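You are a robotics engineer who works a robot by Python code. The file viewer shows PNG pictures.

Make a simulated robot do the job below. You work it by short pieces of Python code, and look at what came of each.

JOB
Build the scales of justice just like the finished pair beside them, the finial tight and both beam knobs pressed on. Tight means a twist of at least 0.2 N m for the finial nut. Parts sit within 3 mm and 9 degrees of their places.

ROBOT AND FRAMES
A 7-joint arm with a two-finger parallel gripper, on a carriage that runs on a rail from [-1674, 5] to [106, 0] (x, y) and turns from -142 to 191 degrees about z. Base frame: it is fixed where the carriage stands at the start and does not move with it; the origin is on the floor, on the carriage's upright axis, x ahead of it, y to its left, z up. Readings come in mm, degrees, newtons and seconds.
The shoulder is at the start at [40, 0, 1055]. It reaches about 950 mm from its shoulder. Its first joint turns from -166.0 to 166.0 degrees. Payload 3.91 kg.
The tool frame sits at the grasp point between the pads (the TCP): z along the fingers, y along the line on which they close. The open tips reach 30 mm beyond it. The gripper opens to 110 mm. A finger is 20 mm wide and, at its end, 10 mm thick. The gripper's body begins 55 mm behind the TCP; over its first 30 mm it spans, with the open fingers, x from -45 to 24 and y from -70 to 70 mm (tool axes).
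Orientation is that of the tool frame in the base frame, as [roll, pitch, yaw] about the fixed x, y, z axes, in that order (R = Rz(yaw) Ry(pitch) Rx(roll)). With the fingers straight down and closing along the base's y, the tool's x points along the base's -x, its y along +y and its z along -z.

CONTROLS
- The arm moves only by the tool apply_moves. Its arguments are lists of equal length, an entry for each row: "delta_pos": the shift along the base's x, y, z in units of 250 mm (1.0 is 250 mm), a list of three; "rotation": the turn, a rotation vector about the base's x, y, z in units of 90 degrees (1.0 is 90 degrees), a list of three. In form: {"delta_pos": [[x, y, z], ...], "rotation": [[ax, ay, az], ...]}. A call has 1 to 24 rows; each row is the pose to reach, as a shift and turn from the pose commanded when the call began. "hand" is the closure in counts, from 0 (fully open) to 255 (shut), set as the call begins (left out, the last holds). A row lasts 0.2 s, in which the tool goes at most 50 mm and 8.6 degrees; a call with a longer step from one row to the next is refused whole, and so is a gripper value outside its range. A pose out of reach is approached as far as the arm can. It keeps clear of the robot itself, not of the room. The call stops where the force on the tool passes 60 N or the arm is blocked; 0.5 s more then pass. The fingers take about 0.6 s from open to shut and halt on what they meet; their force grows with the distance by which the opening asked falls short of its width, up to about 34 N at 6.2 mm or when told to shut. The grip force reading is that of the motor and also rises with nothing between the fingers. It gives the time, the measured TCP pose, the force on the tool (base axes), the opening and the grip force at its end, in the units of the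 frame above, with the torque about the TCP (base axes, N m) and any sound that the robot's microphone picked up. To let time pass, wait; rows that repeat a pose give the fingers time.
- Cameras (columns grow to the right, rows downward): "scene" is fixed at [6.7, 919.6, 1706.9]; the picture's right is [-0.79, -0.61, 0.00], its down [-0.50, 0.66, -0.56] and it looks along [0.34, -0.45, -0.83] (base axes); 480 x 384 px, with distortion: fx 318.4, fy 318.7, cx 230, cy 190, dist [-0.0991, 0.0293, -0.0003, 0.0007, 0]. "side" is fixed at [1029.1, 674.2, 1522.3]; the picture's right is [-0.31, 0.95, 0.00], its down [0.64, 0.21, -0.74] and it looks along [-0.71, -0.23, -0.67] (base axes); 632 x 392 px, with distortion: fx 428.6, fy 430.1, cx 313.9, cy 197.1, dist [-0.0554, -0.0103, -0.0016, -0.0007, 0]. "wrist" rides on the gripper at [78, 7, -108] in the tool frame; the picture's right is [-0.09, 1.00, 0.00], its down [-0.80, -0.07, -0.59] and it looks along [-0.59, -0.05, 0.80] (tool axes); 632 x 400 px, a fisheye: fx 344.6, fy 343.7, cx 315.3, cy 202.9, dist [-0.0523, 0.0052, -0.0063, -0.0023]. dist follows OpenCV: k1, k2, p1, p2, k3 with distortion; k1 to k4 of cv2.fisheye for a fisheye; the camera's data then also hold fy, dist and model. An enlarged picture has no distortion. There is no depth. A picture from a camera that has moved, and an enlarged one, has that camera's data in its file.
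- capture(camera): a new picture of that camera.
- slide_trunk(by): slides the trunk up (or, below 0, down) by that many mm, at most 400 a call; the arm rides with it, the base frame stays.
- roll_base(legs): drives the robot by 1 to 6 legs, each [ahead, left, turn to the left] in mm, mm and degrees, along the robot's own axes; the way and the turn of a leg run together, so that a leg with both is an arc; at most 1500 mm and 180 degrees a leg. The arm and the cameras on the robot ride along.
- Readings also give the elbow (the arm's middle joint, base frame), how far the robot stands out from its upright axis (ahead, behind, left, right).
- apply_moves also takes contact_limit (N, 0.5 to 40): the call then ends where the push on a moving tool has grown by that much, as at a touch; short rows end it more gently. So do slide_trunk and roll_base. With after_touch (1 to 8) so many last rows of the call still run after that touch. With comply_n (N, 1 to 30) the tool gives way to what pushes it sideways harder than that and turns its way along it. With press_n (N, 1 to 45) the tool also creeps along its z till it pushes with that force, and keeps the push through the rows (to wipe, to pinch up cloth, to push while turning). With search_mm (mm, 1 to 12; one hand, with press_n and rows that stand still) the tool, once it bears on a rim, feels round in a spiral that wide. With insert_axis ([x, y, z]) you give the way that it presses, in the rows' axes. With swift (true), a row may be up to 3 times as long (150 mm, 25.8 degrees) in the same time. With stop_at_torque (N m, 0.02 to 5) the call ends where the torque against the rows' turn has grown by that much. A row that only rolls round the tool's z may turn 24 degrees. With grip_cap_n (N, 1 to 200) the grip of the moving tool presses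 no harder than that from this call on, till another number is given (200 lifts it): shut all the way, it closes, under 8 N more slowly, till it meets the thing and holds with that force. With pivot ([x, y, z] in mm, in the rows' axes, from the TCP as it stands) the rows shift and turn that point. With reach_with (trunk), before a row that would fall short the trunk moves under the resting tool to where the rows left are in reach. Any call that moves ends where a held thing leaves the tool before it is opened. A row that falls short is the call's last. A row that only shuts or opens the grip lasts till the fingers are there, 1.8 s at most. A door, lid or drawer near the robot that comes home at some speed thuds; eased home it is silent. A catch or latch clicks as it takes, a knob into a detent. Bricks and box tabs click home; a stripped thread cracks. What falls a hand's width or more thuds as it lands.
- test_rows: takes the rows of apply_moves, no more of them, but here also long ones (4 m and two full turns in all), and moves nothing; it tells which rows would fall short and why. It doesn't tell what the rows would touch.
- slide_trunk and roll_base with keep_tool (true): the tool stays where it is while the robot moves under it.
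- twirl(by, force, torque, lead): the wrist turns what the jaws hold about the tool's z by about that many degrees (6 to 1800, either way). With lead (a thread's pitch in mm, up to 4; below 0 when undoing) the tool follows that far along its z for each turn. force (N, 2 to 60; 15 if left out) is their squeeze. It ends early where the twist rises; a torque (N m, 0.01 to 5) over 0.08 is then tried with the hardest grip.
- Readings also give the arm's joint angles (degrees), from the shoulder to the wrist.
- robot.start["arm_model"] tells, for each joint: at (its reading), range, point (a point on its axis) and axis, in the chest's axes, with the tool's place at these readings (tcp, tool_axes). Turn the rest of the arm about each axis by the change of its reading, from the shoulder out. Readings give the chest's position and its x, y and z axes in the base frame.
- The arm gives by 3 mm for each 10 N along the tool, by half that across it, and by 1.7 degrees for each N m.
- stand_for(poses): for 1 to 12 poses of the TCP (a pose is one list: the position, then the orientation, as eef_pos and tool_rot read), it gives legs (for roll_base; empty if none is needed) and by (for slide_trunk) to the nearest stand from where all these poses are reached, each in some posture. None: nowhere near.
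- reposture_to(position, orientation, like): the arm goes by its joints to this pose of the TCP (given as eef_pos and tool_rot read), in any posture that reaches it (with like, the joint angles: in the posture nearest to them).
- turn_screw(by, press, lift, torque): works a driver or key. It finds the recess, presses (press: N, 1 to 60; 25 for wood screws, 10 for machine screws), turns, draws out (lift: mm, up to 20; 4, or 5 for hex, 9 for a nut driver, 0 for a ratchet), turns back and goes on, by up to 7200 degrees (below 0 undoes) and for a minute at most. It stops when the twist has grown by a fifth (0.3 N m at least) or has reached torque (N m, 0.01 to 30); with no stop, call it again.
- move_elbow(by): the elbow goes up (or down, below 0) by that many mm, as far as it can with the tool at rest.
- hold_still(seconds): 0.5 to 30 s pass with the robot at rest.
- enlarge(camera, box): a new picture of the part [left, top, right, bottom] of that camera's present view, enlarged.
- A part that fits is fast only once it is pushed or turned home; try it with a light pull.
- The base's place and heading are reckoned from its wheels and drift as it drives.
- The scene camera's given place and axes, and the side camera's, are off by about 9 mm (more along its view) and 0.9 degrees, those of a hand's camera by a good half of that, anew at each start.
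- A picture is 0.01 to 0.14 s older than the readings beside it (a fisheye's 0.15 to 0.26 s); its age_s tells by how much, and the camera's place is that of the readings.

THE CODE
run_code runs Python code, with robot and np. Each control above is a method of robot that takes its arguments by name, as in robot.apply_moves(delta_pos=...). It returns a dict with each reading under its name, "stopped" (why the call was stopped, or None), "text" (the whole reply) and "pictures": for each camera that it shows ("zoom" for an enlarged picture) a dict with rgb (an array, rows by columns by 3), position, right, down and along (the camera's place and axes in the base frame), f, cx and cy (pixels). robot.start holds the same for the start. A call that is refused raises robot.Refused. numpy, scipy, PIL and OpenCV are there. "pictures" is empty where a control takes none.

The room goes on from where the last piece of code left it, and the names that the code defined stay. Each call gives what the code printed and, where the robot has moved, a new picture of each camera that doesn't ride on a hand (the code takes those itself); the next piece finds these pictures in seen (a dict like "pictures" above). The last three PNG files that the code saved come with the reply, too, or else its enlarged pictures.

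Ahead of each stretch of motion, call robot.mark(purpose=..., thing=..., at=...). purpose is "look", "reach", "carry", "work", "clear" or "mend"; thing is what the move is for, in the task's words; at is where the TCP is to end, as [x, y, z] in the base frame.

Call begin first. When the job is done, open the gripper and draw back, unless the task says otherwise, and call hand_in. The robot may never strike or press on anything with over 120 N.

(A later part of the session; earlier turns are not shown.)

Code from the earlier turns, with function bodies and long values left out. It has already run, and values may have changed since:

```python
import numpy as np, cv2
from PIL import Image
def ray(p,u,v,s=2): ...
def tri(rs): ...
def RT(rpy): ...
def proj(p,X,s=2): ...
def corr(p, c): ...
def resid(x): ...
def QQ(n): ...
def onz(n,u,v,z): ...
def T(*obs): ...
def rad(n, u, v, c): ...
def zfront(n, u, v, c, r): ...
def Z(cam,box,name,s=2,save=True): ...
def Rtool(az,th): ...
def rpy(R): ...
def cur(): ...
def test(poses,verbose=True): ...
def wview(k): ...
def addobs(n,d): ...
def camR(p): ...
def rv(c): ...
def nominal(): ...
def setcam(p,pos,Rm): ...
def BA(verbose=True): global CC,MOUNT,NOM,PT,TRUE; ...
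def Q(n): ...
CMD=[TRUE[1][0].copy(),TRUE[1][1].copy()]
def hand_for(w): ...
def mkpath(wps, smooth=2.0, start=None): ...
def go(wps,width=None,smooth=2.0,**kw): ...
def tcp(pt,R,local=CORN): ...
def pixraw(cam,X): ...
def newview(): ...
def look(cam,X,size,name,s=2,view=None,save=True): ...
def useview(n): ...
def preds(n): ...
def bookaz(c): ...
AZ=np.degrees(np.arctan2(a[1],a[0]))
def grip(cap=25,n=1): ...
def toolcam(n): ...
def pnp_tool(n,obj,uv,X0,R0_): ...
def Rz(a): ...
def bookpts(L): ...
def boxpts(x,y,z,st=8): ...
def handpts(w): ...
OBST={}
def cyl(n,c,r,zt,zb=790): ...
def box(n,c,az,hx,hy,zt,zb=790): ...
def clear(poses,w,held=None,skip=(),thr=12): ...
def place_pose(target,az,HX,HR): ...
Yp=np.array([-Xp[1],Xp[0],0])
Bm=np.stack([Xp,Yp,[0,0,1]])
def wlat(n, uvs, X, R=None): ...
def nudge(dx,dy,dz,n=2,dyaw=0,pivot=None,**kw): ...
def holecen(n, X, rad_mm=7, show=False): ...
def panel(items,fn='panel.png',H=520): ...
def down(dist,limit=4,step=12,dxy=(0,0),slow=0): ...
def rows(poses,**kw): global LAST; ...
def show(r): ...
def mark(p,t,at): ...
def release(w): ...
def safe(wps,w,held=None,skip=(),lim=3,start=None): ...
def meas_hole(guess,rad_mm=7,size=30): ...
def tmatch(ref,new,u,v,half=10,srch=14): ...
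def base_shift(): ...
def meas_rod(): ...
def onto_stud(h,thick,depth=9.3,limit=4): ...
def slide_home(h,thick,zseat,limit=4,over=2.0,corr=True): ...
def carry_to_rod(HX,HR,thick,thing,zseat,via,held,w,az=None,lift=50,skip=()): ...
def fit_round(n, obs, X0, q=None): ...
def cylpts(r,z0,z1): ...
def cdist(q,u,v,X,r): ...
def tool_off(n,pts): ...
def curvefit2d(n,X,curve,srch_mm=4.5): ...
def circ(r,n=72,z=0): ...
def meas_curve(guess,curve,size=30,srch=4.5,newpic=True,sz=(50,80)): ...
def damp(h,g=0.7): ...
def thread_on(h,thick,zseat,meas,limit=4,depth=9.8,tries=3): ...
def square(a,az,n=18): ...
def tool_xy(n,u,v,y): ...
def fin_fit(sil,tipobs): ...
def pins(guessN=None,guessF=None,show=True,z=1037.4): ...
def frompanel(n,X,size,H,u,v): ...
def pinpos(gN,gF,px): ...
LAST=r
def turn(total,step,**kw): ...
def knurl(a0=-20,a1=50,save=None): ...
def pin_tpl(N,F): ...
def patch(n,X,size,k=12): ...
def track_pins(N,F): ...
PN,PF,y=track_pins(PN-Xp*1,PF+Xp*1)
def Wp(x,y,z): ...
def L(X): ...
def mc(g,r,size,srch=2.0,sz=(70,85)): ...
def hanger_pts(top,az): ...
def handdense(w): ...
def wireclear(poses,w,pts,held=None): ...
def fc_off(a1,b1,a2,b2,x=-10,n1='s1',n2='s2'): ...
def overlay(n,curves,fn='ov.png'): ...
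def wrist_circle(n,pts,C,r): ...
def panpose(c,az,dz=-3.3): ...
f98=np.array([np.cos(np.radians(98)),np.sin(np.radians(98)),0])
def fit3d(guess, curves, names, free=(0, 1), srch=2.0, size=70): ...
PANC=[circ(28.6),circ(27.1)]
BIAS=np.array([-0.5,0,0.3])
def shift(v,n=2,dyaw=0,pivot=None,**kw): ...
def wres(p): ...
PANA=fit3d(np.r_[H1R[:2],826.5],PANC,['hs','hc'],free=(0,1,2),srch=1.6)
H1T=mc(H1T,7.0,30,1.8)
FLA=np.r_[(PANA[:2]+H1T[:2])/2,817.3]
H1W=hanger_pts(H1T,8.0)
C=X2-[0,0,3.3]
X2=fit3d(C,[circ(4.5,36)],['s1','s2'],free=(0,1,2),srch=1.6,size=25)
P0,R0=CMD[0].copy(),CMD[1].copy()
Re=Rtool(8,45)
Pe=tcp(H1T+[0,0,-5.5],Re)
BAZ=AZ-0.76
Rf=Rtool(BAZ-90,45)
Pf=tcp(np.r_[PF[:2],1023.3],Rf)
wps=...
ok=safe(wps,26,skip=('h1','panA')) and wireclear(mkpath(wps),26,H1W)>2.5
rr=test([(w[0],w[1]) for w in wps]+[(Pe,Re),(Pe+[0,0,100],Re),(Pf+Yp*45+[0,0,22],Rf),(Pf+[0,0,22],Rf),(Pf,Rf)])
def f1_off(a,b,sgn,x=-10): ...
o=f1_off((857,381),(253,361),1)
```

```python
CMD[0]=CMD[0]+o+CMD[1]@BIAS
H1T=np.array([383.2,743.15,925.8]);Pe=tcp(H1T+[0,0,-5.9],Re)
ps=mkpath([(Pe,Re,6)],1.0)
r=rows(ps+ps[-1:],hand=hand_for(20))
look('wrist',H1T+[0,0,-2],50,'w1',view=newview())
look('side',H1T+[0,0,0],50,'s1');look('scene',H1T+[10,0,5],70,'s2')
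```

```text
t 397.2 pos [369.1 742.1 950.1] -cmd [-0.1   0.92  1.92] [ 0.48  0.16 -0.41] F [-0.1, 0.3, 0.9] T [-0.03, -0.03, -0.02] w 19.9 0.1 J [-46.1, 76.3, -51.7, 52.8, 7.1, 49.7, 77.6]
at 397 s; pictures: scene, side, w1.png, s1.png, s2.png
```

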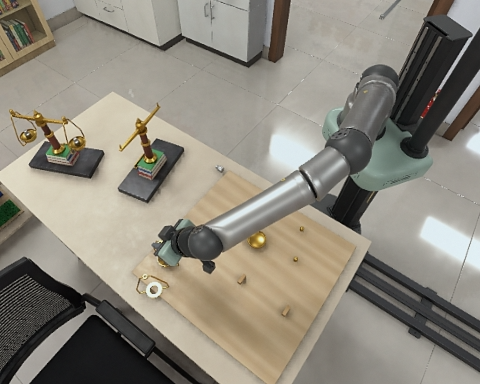

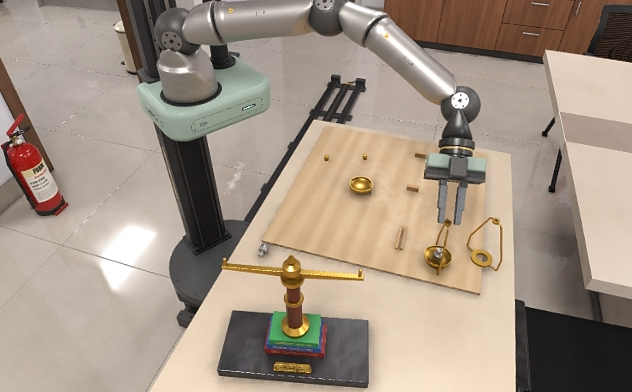

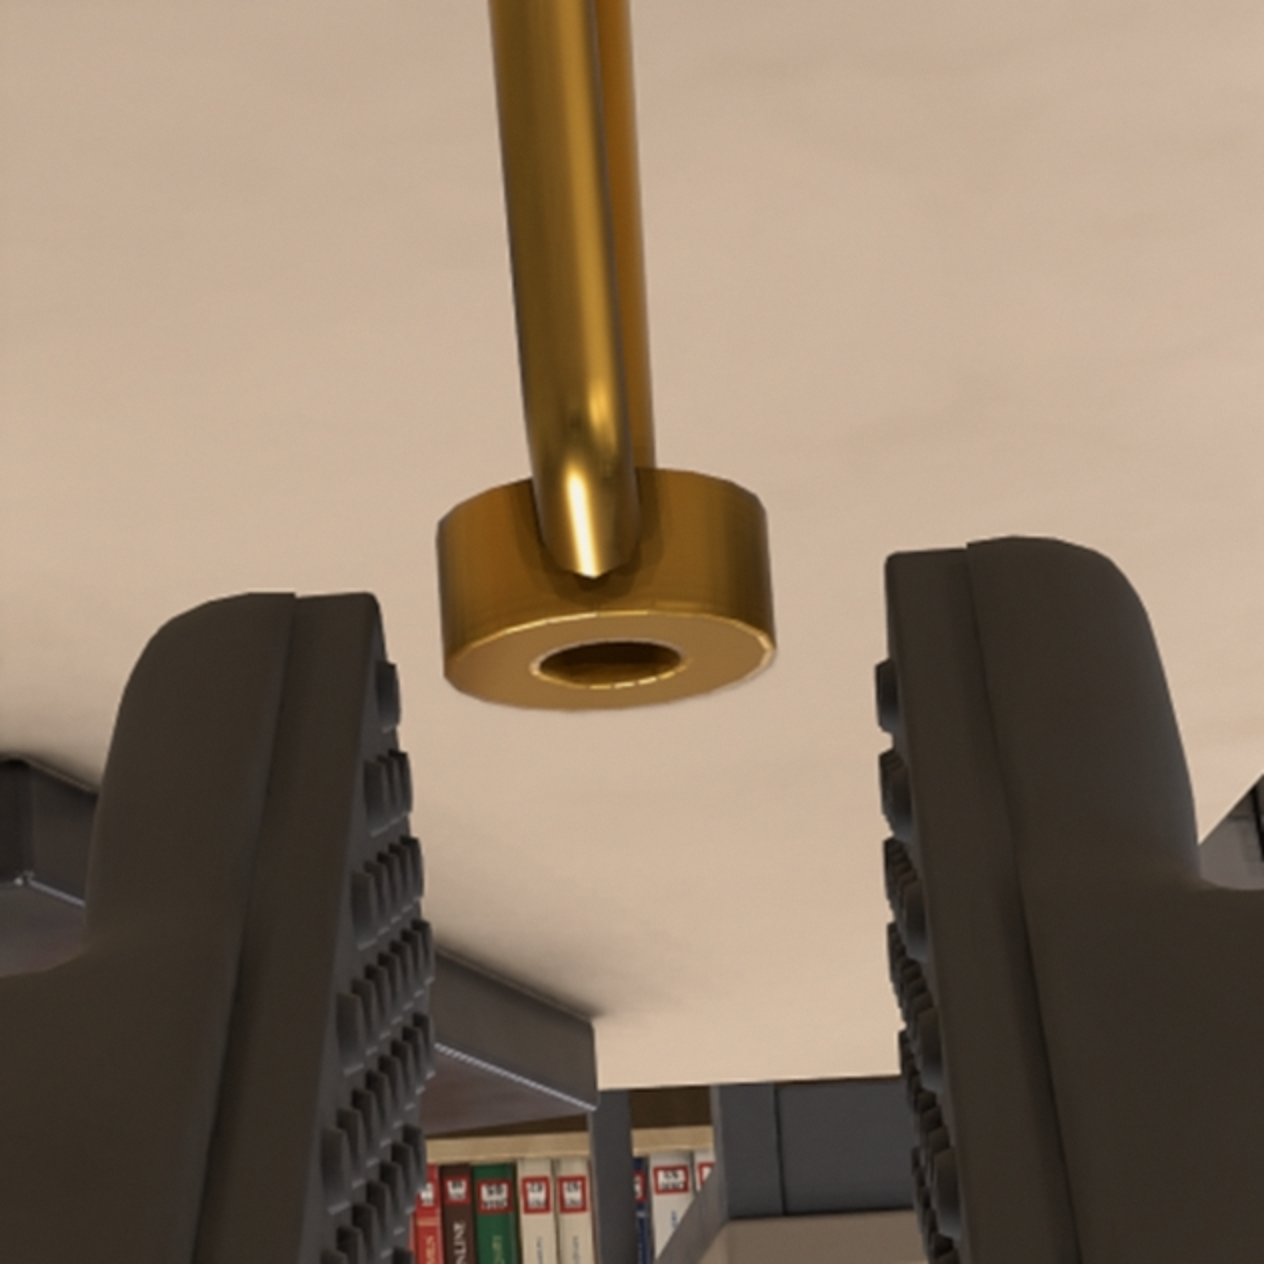

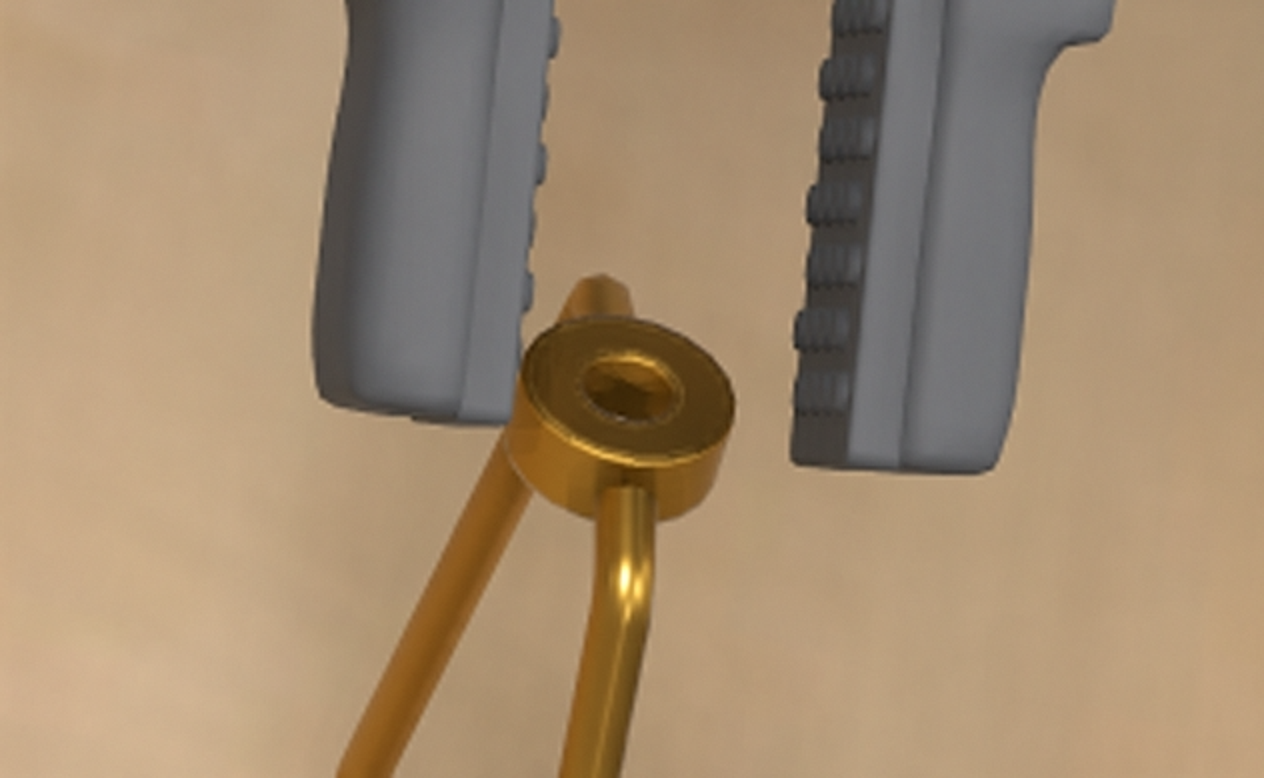

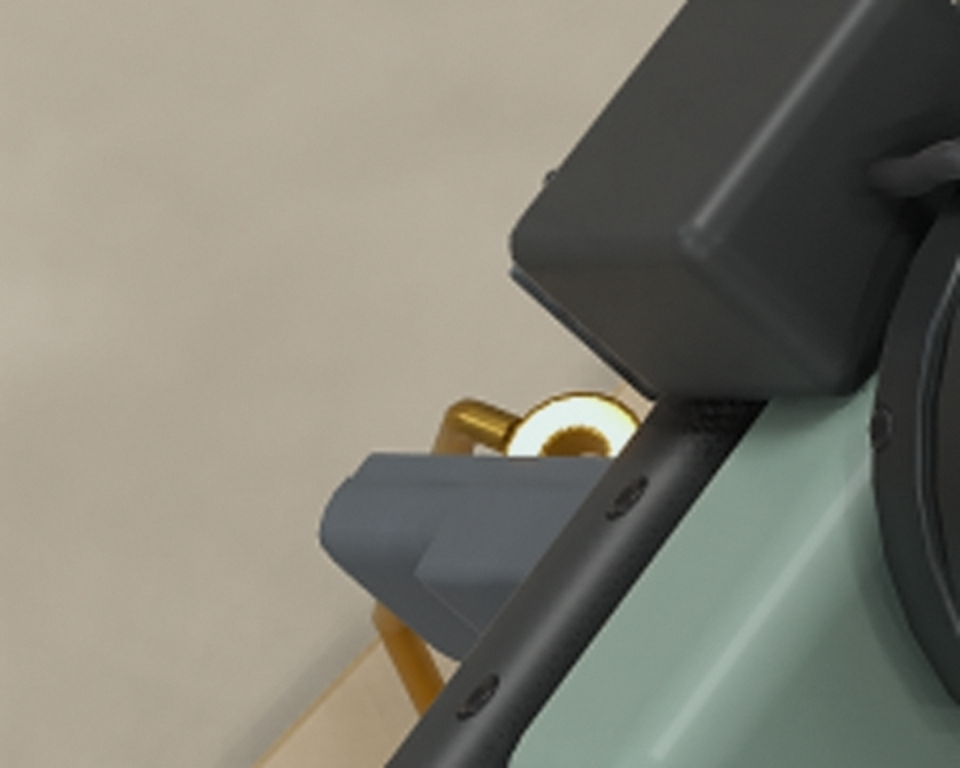

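```python
o=f1_off((849,460),(371,453),1)
print('wrist pred',proj(Q('w1'),H1T),'seen (609,663)')
```

```text
[0.2, 0.2] true-CMD [-0.91  0.5   0.29] tool [ 0.39  0.62 -0.8 ]
wrist pred [[637.68 700.84]] seen (609,663)
at 397 s; pictures: none, as the robot has not moved
```

```python
CMD[0]=CMD[0]+[-0.35,0.75,0.45]
r=rows([(Pe,Re)]*4,hand=255,grip_cap_n=26)
look('wrist',H1T+[0,0,-2],50,'w1',view=newview())
look('side',H1T+[0,0,-55],150,'s3');look('side',H1T+[0,0,0],50,'s1')
```

```text
t 398.1 pos [369.  740.9 948.8] -cmd [-0.2  -0.28  0.62] [ 0.41  0.15 -0.48] F [-0.5, -0.3, -0.7] T [-0.02, 0.02, 0.02] w 13.0 21.5 J [-46.1, 76.3, -51.7, 53.1, 7.1, 49.4, 77.6] 
   >> ['mean force: [-0.28, 0.54, 0.44]']
at 398 s; pictures: scene, side, w1.png, s3.png, s1.png
```

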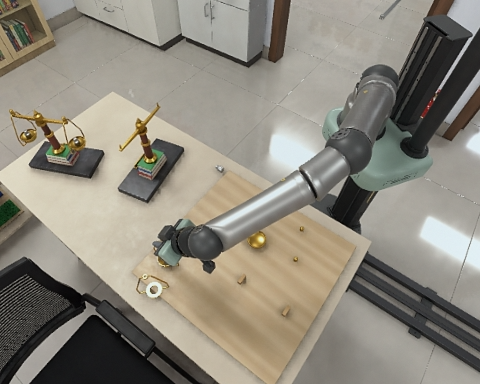

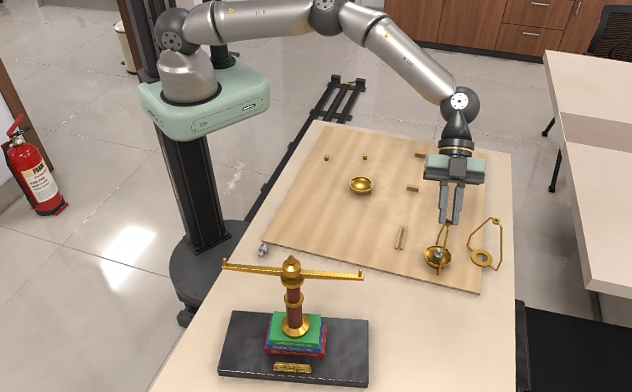

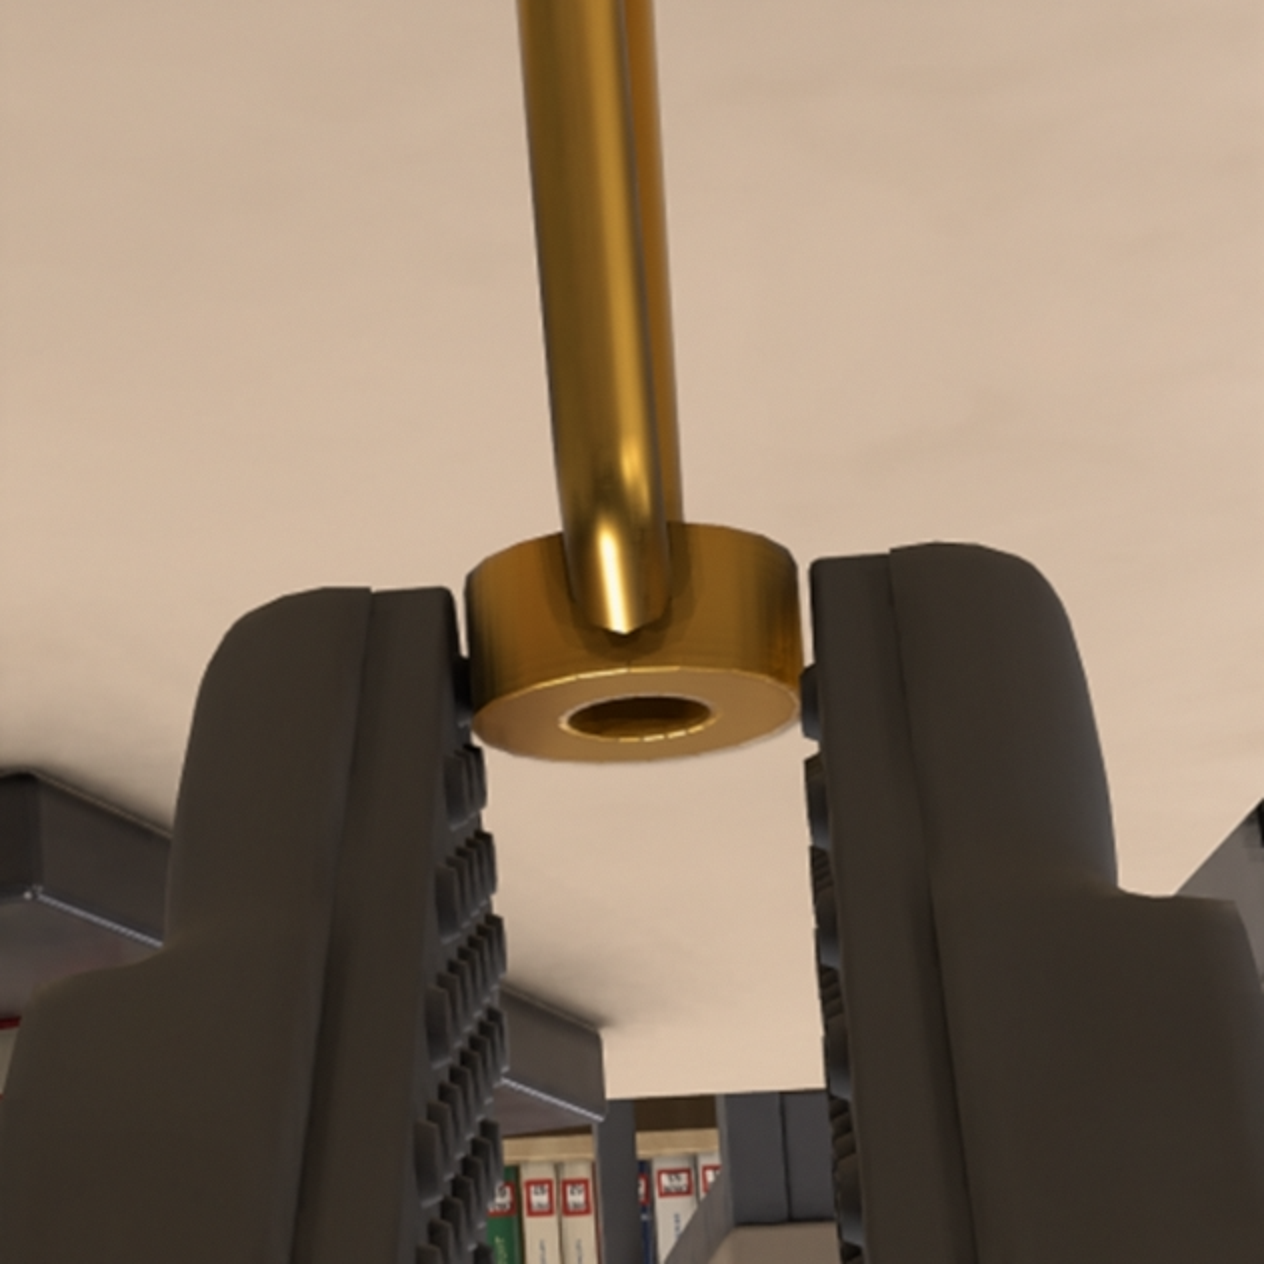

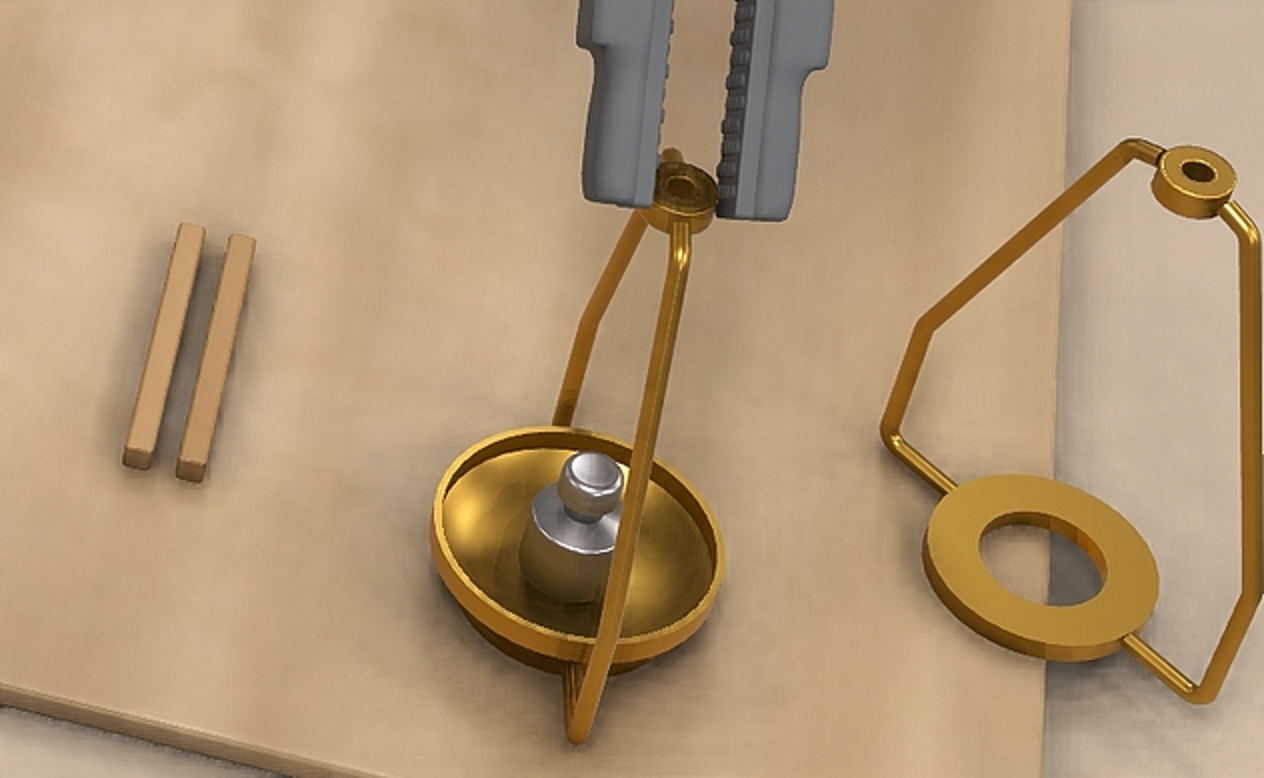

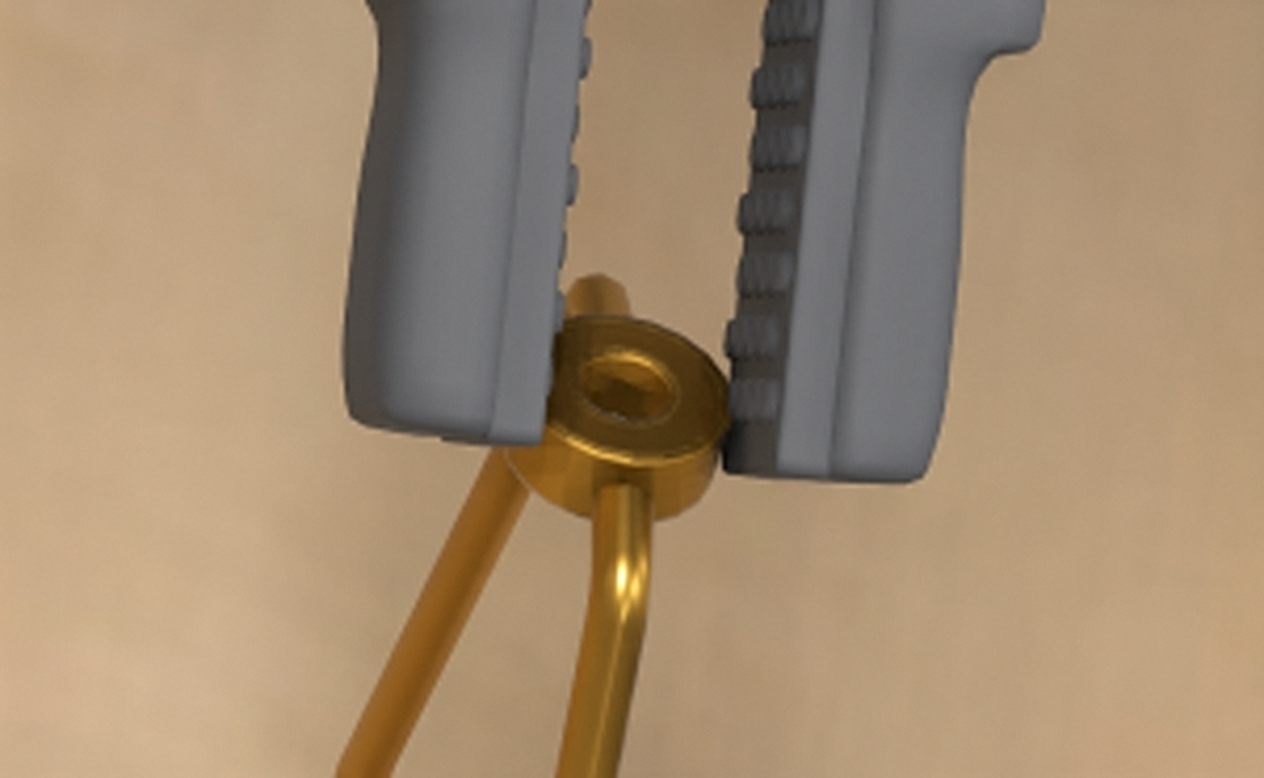

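```python
CMD[0]=CMD[0]+[0,0,-0.6]
P,R=CMD[0].copy(),CMD[1].copy();HXe=R.T@(H1T-P);HXe[1]=0;print(HXe)
helde=(np.vstack([H1W,cylpts(29,-17,0)+PANA])-P)@R
Pf=np.r_[PF[:2],1023.4+6.3]-Rf@HXe
wps=[(P+[3,0,30],R,14),(Pf+Yp*62+[-75,0,22],Rf,30),(Pf+Yp*42+[0,0,23],Rf,22),(Pf+[0,0,21],Rf,13)]
ps=mkpath(wps,3.0)
c=clear(ps,13,helde,skip=('h1','panA','board'));print(len(ps))
if all(b[0]>3.5 for b in c.values()):
    mark('carry','hanger',Pf)
    r=go(wps,smooth=3.0);del OBST['h1'];del OBST['panA']
    C=CMD[0]+CMD[1]@HXe
    look('wrist',C+[0,0,-10],55,'w1',view=newview())
    look('side',C+[0,0,-10],55,'s1');look('scene',C+[0,0,-10],70,'s2')
```

```text
[ 5.4  0.  25.4]
clearance {'pinF': (5.4, 17, [10.0, -6.0, 30.0])} of 19
19
t 402.3 pos [ 622.5  613.9 1071. ] -cmd [-1.22 -1.97 -1.48] [ 0.8  -0.04 -0.16] F [-0.6, 0.0, -2.1] T [-0.05, 0.0, 0.0] w 13.0 21.2 J [-23.6, 57.2, -44.1, 66.4, 5.4, 32.1, 47.4]
at 402 s; pictures: scene, side, w1.png, s1.png, s2.png
```

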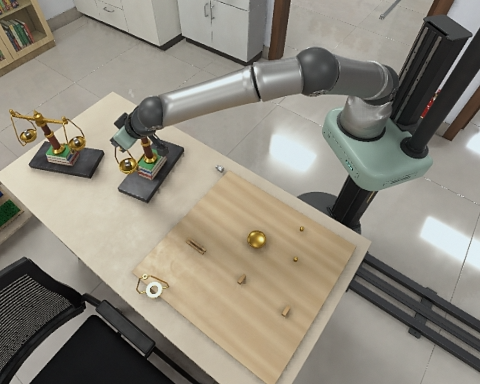

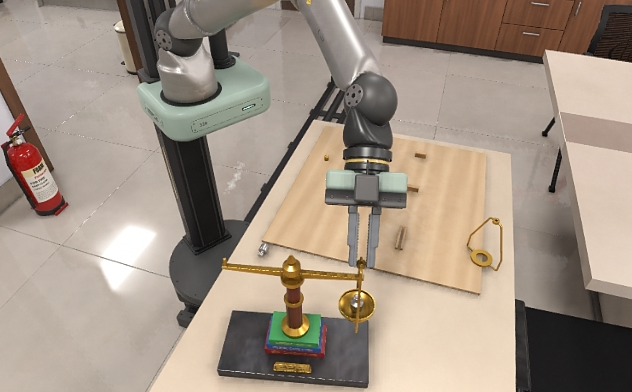

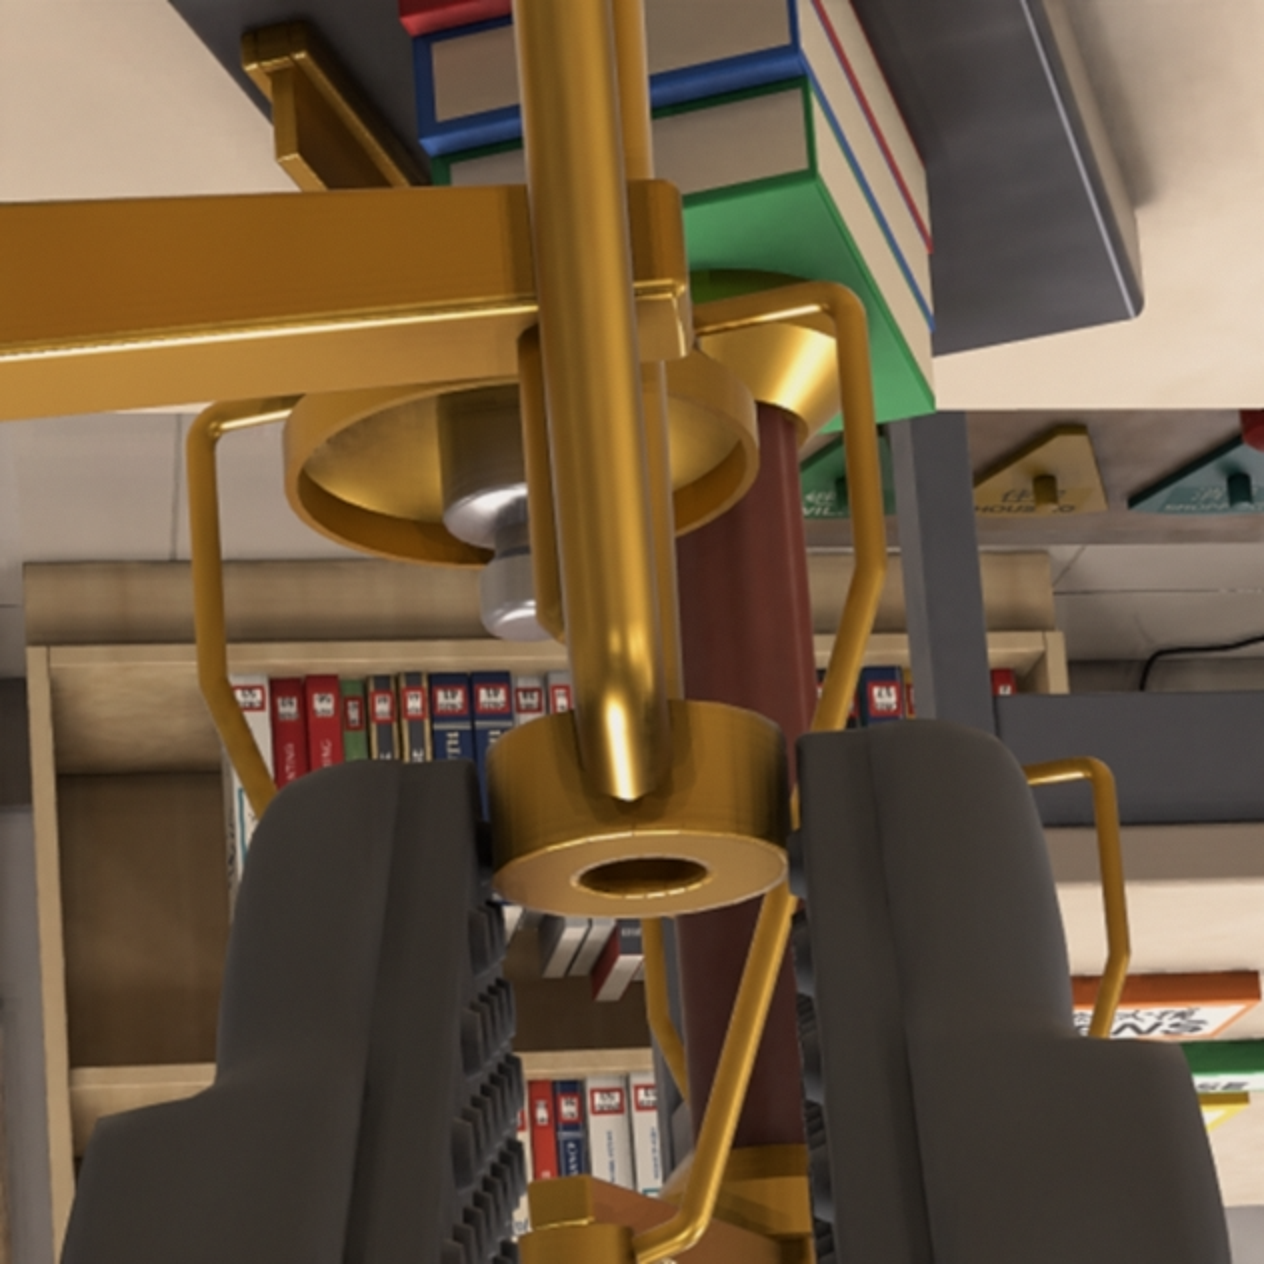

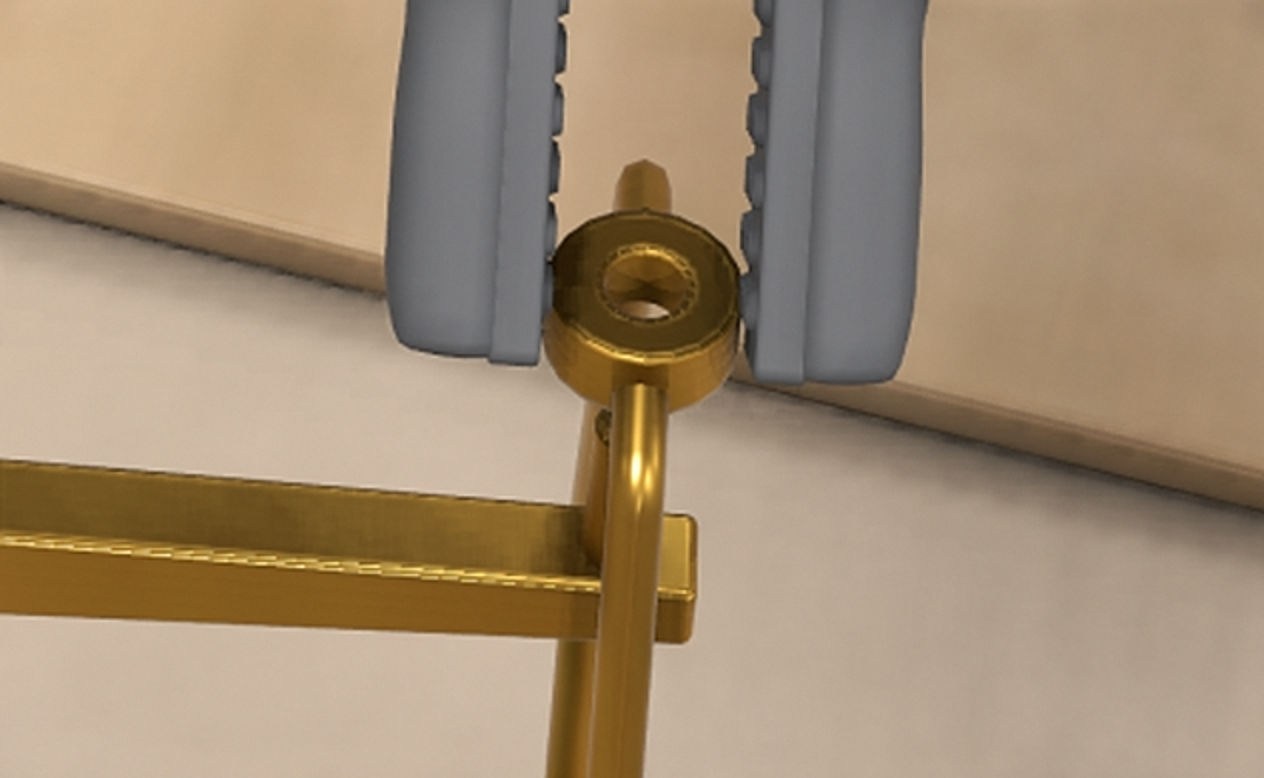

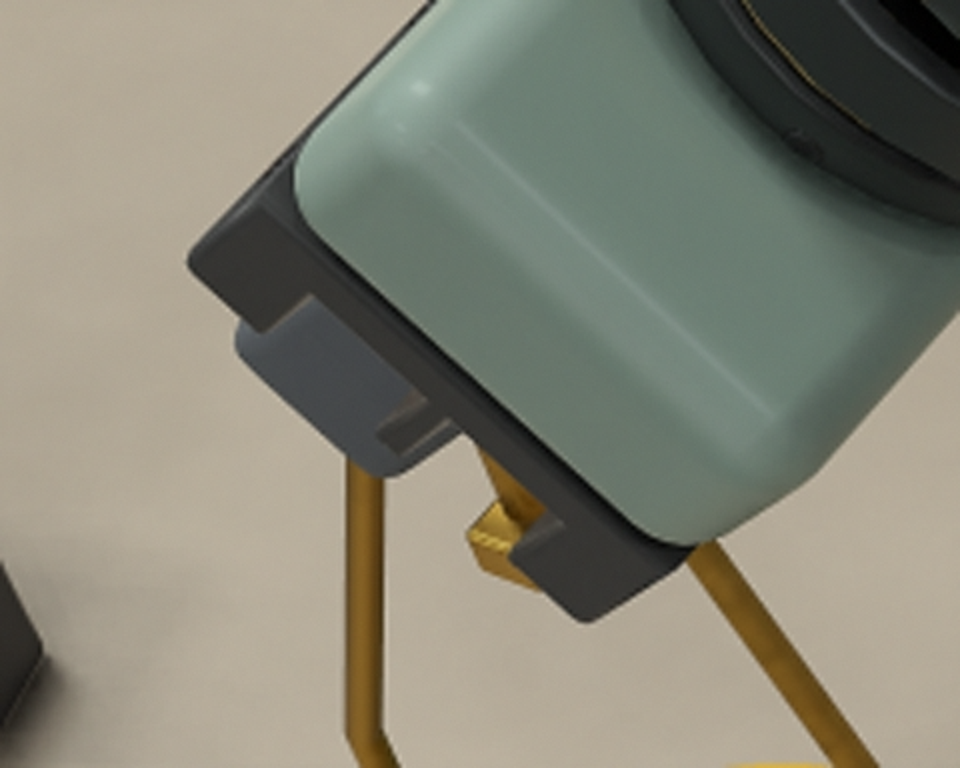

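```python
def hang_meas(C,show=True):
    look('side',C+[0,0,-99],85,'hs',save=False);look('scene',C+[0,0,-99],95,'hc',save=False)
    pan=fit3d(C+[0,0,-99.1],PANC,['hs','hc'],free=(0,1,2),srch=2.8);a=np.array(Image.open('panel.png'))
    look('side',C+[0,0,-5],45,'s1',save=False)
    e=fit3d(np.r_[C[:2],pan[2]+99.1],[circ(6.75,48),circ(3.15,36)],['s1'],free=(0,1),srch=3,size=30)
    Image.fromarray(np.hstack([a,np.array(Image.open('panel.png'))])).save('panel.png')
    print('pan',L(pan),'eyelet',L(e),'pin',L(PF));return e,pan
E,pan=hang_meas(C)
print(L(C))
```

```text
pan [ -0.25  99.7  950.64] eyelet [  -0.71   99.64 1049.74] pin [   1.11   99.3  1037.6 ]
[   1.11   99.3  1050.7 ]
at 402 s; pictures: panel.png
```

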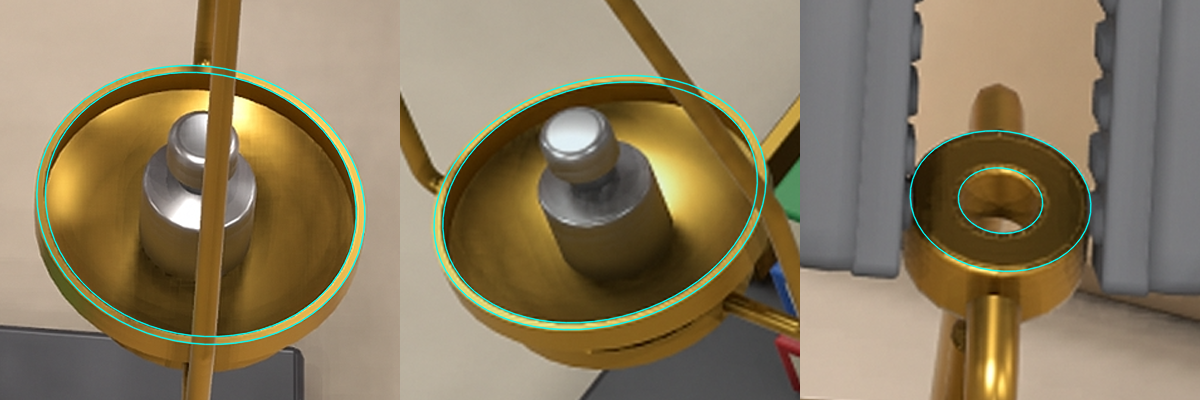

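```python
CMD[0]=CMD[0]+(E-C)
r=nudge(1.7,-0.3,-3.8,n=3)
C=CMD[0]+CMD[1]@HXe
E,pan=hang_meas(C)
look('side',C+[0,0,-8],45,'s1')
```

```text
t 403.1 pos [ 626.4  614.8 1069.5] -cmd [ 2.81 -1.08  1.78] [ 0.76  0.15 -0.26] F [0.4, -0.3, -2.1] T [0.0, 0.05, 0.0] w 13.0 21.4 J [-23.3, 57.6, -44.0, 66.1, 5.5, 32.0, 47.4] 
pan [  1.86  99.06 947.18] eyelet [   1.24   98.98 1046.28] pin [   1.11   99.3  1037.6 ]
at 403 s; pictures: scene, side, panel.png, s1.png
```

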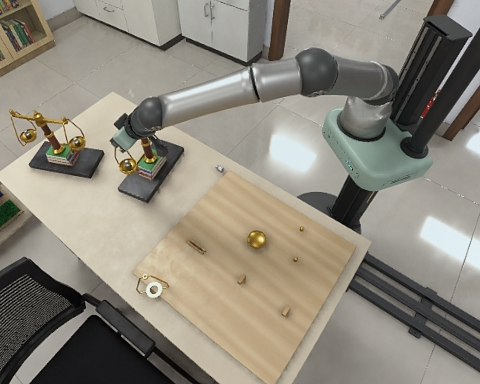

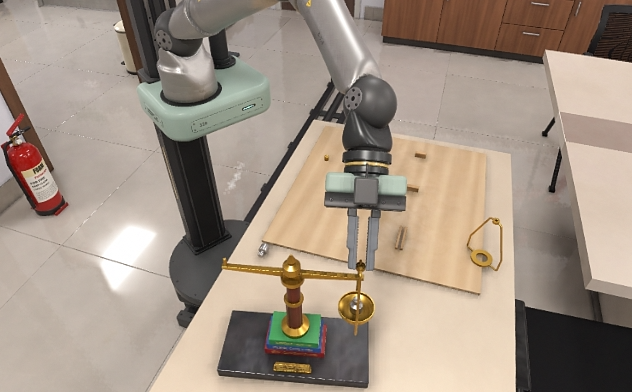

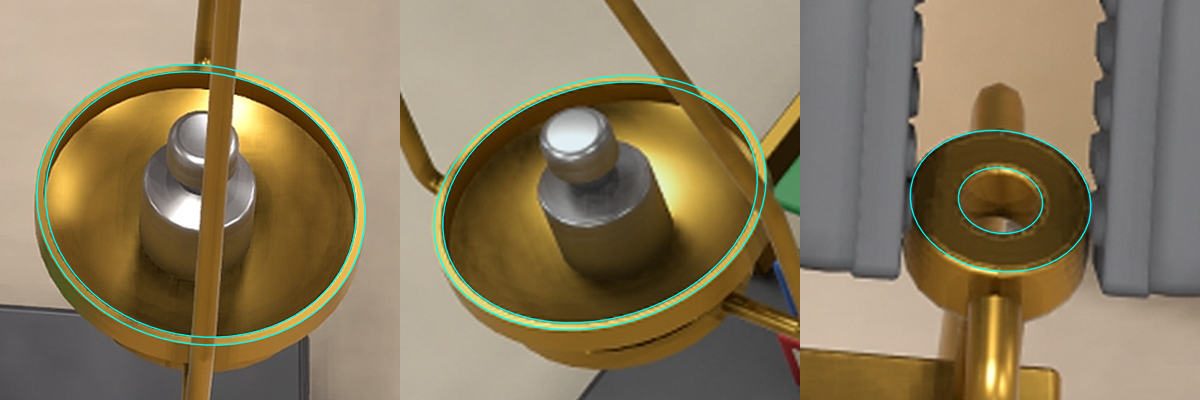

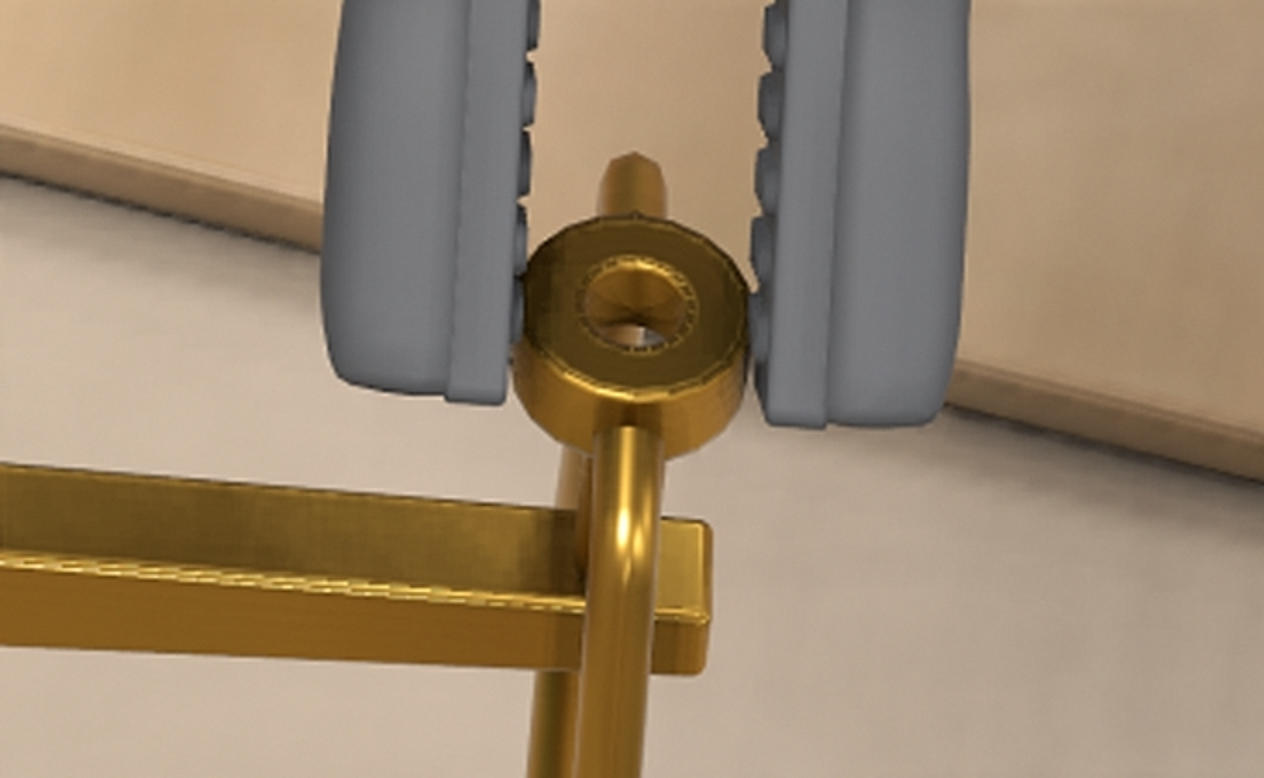

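```python
P,R=CMD[0].copy(),CMD[1].copy();lat=Bm.T@[-0.25,0.25,0]
r=rows([(P+lat*min(1,z/3)+[0,0,-z],R) for z in(1.5,3.2,5.5,9,12.5,14.8,16.0,17.0)],contact_limit=2.5)
print('went',P[2]-CMD[0][2])
C=E+(CMD[0]-P)
E,pan=hang_meas(C)
look('side',C+[0,0,0],45,'s1');look('wrist',C+[0,0,-3],50,'w1',view=newview())
```

```text
t 404.9 pos [ 625.3  615.7 1051.8] -cmd [ 2.01 -0.37  1.08] [ 0.89 -0.13 -0.09] F [0.2, 0.6, -2.1] T [-0.01, 0.06, -0.01] w 13.0 21.3 J [-23.3, 59.0, -43.9, 66.5, 5.7, 30.5, 48.1] 
went 17.0
pan [  1.92  99.93 930.33] eyelet [   1.25   99.82 1029.43] pin [   1.11   99.3  1037.6 ]
at 405 s; pictures: scene, side, panel.png, s1.png, w1.png
```

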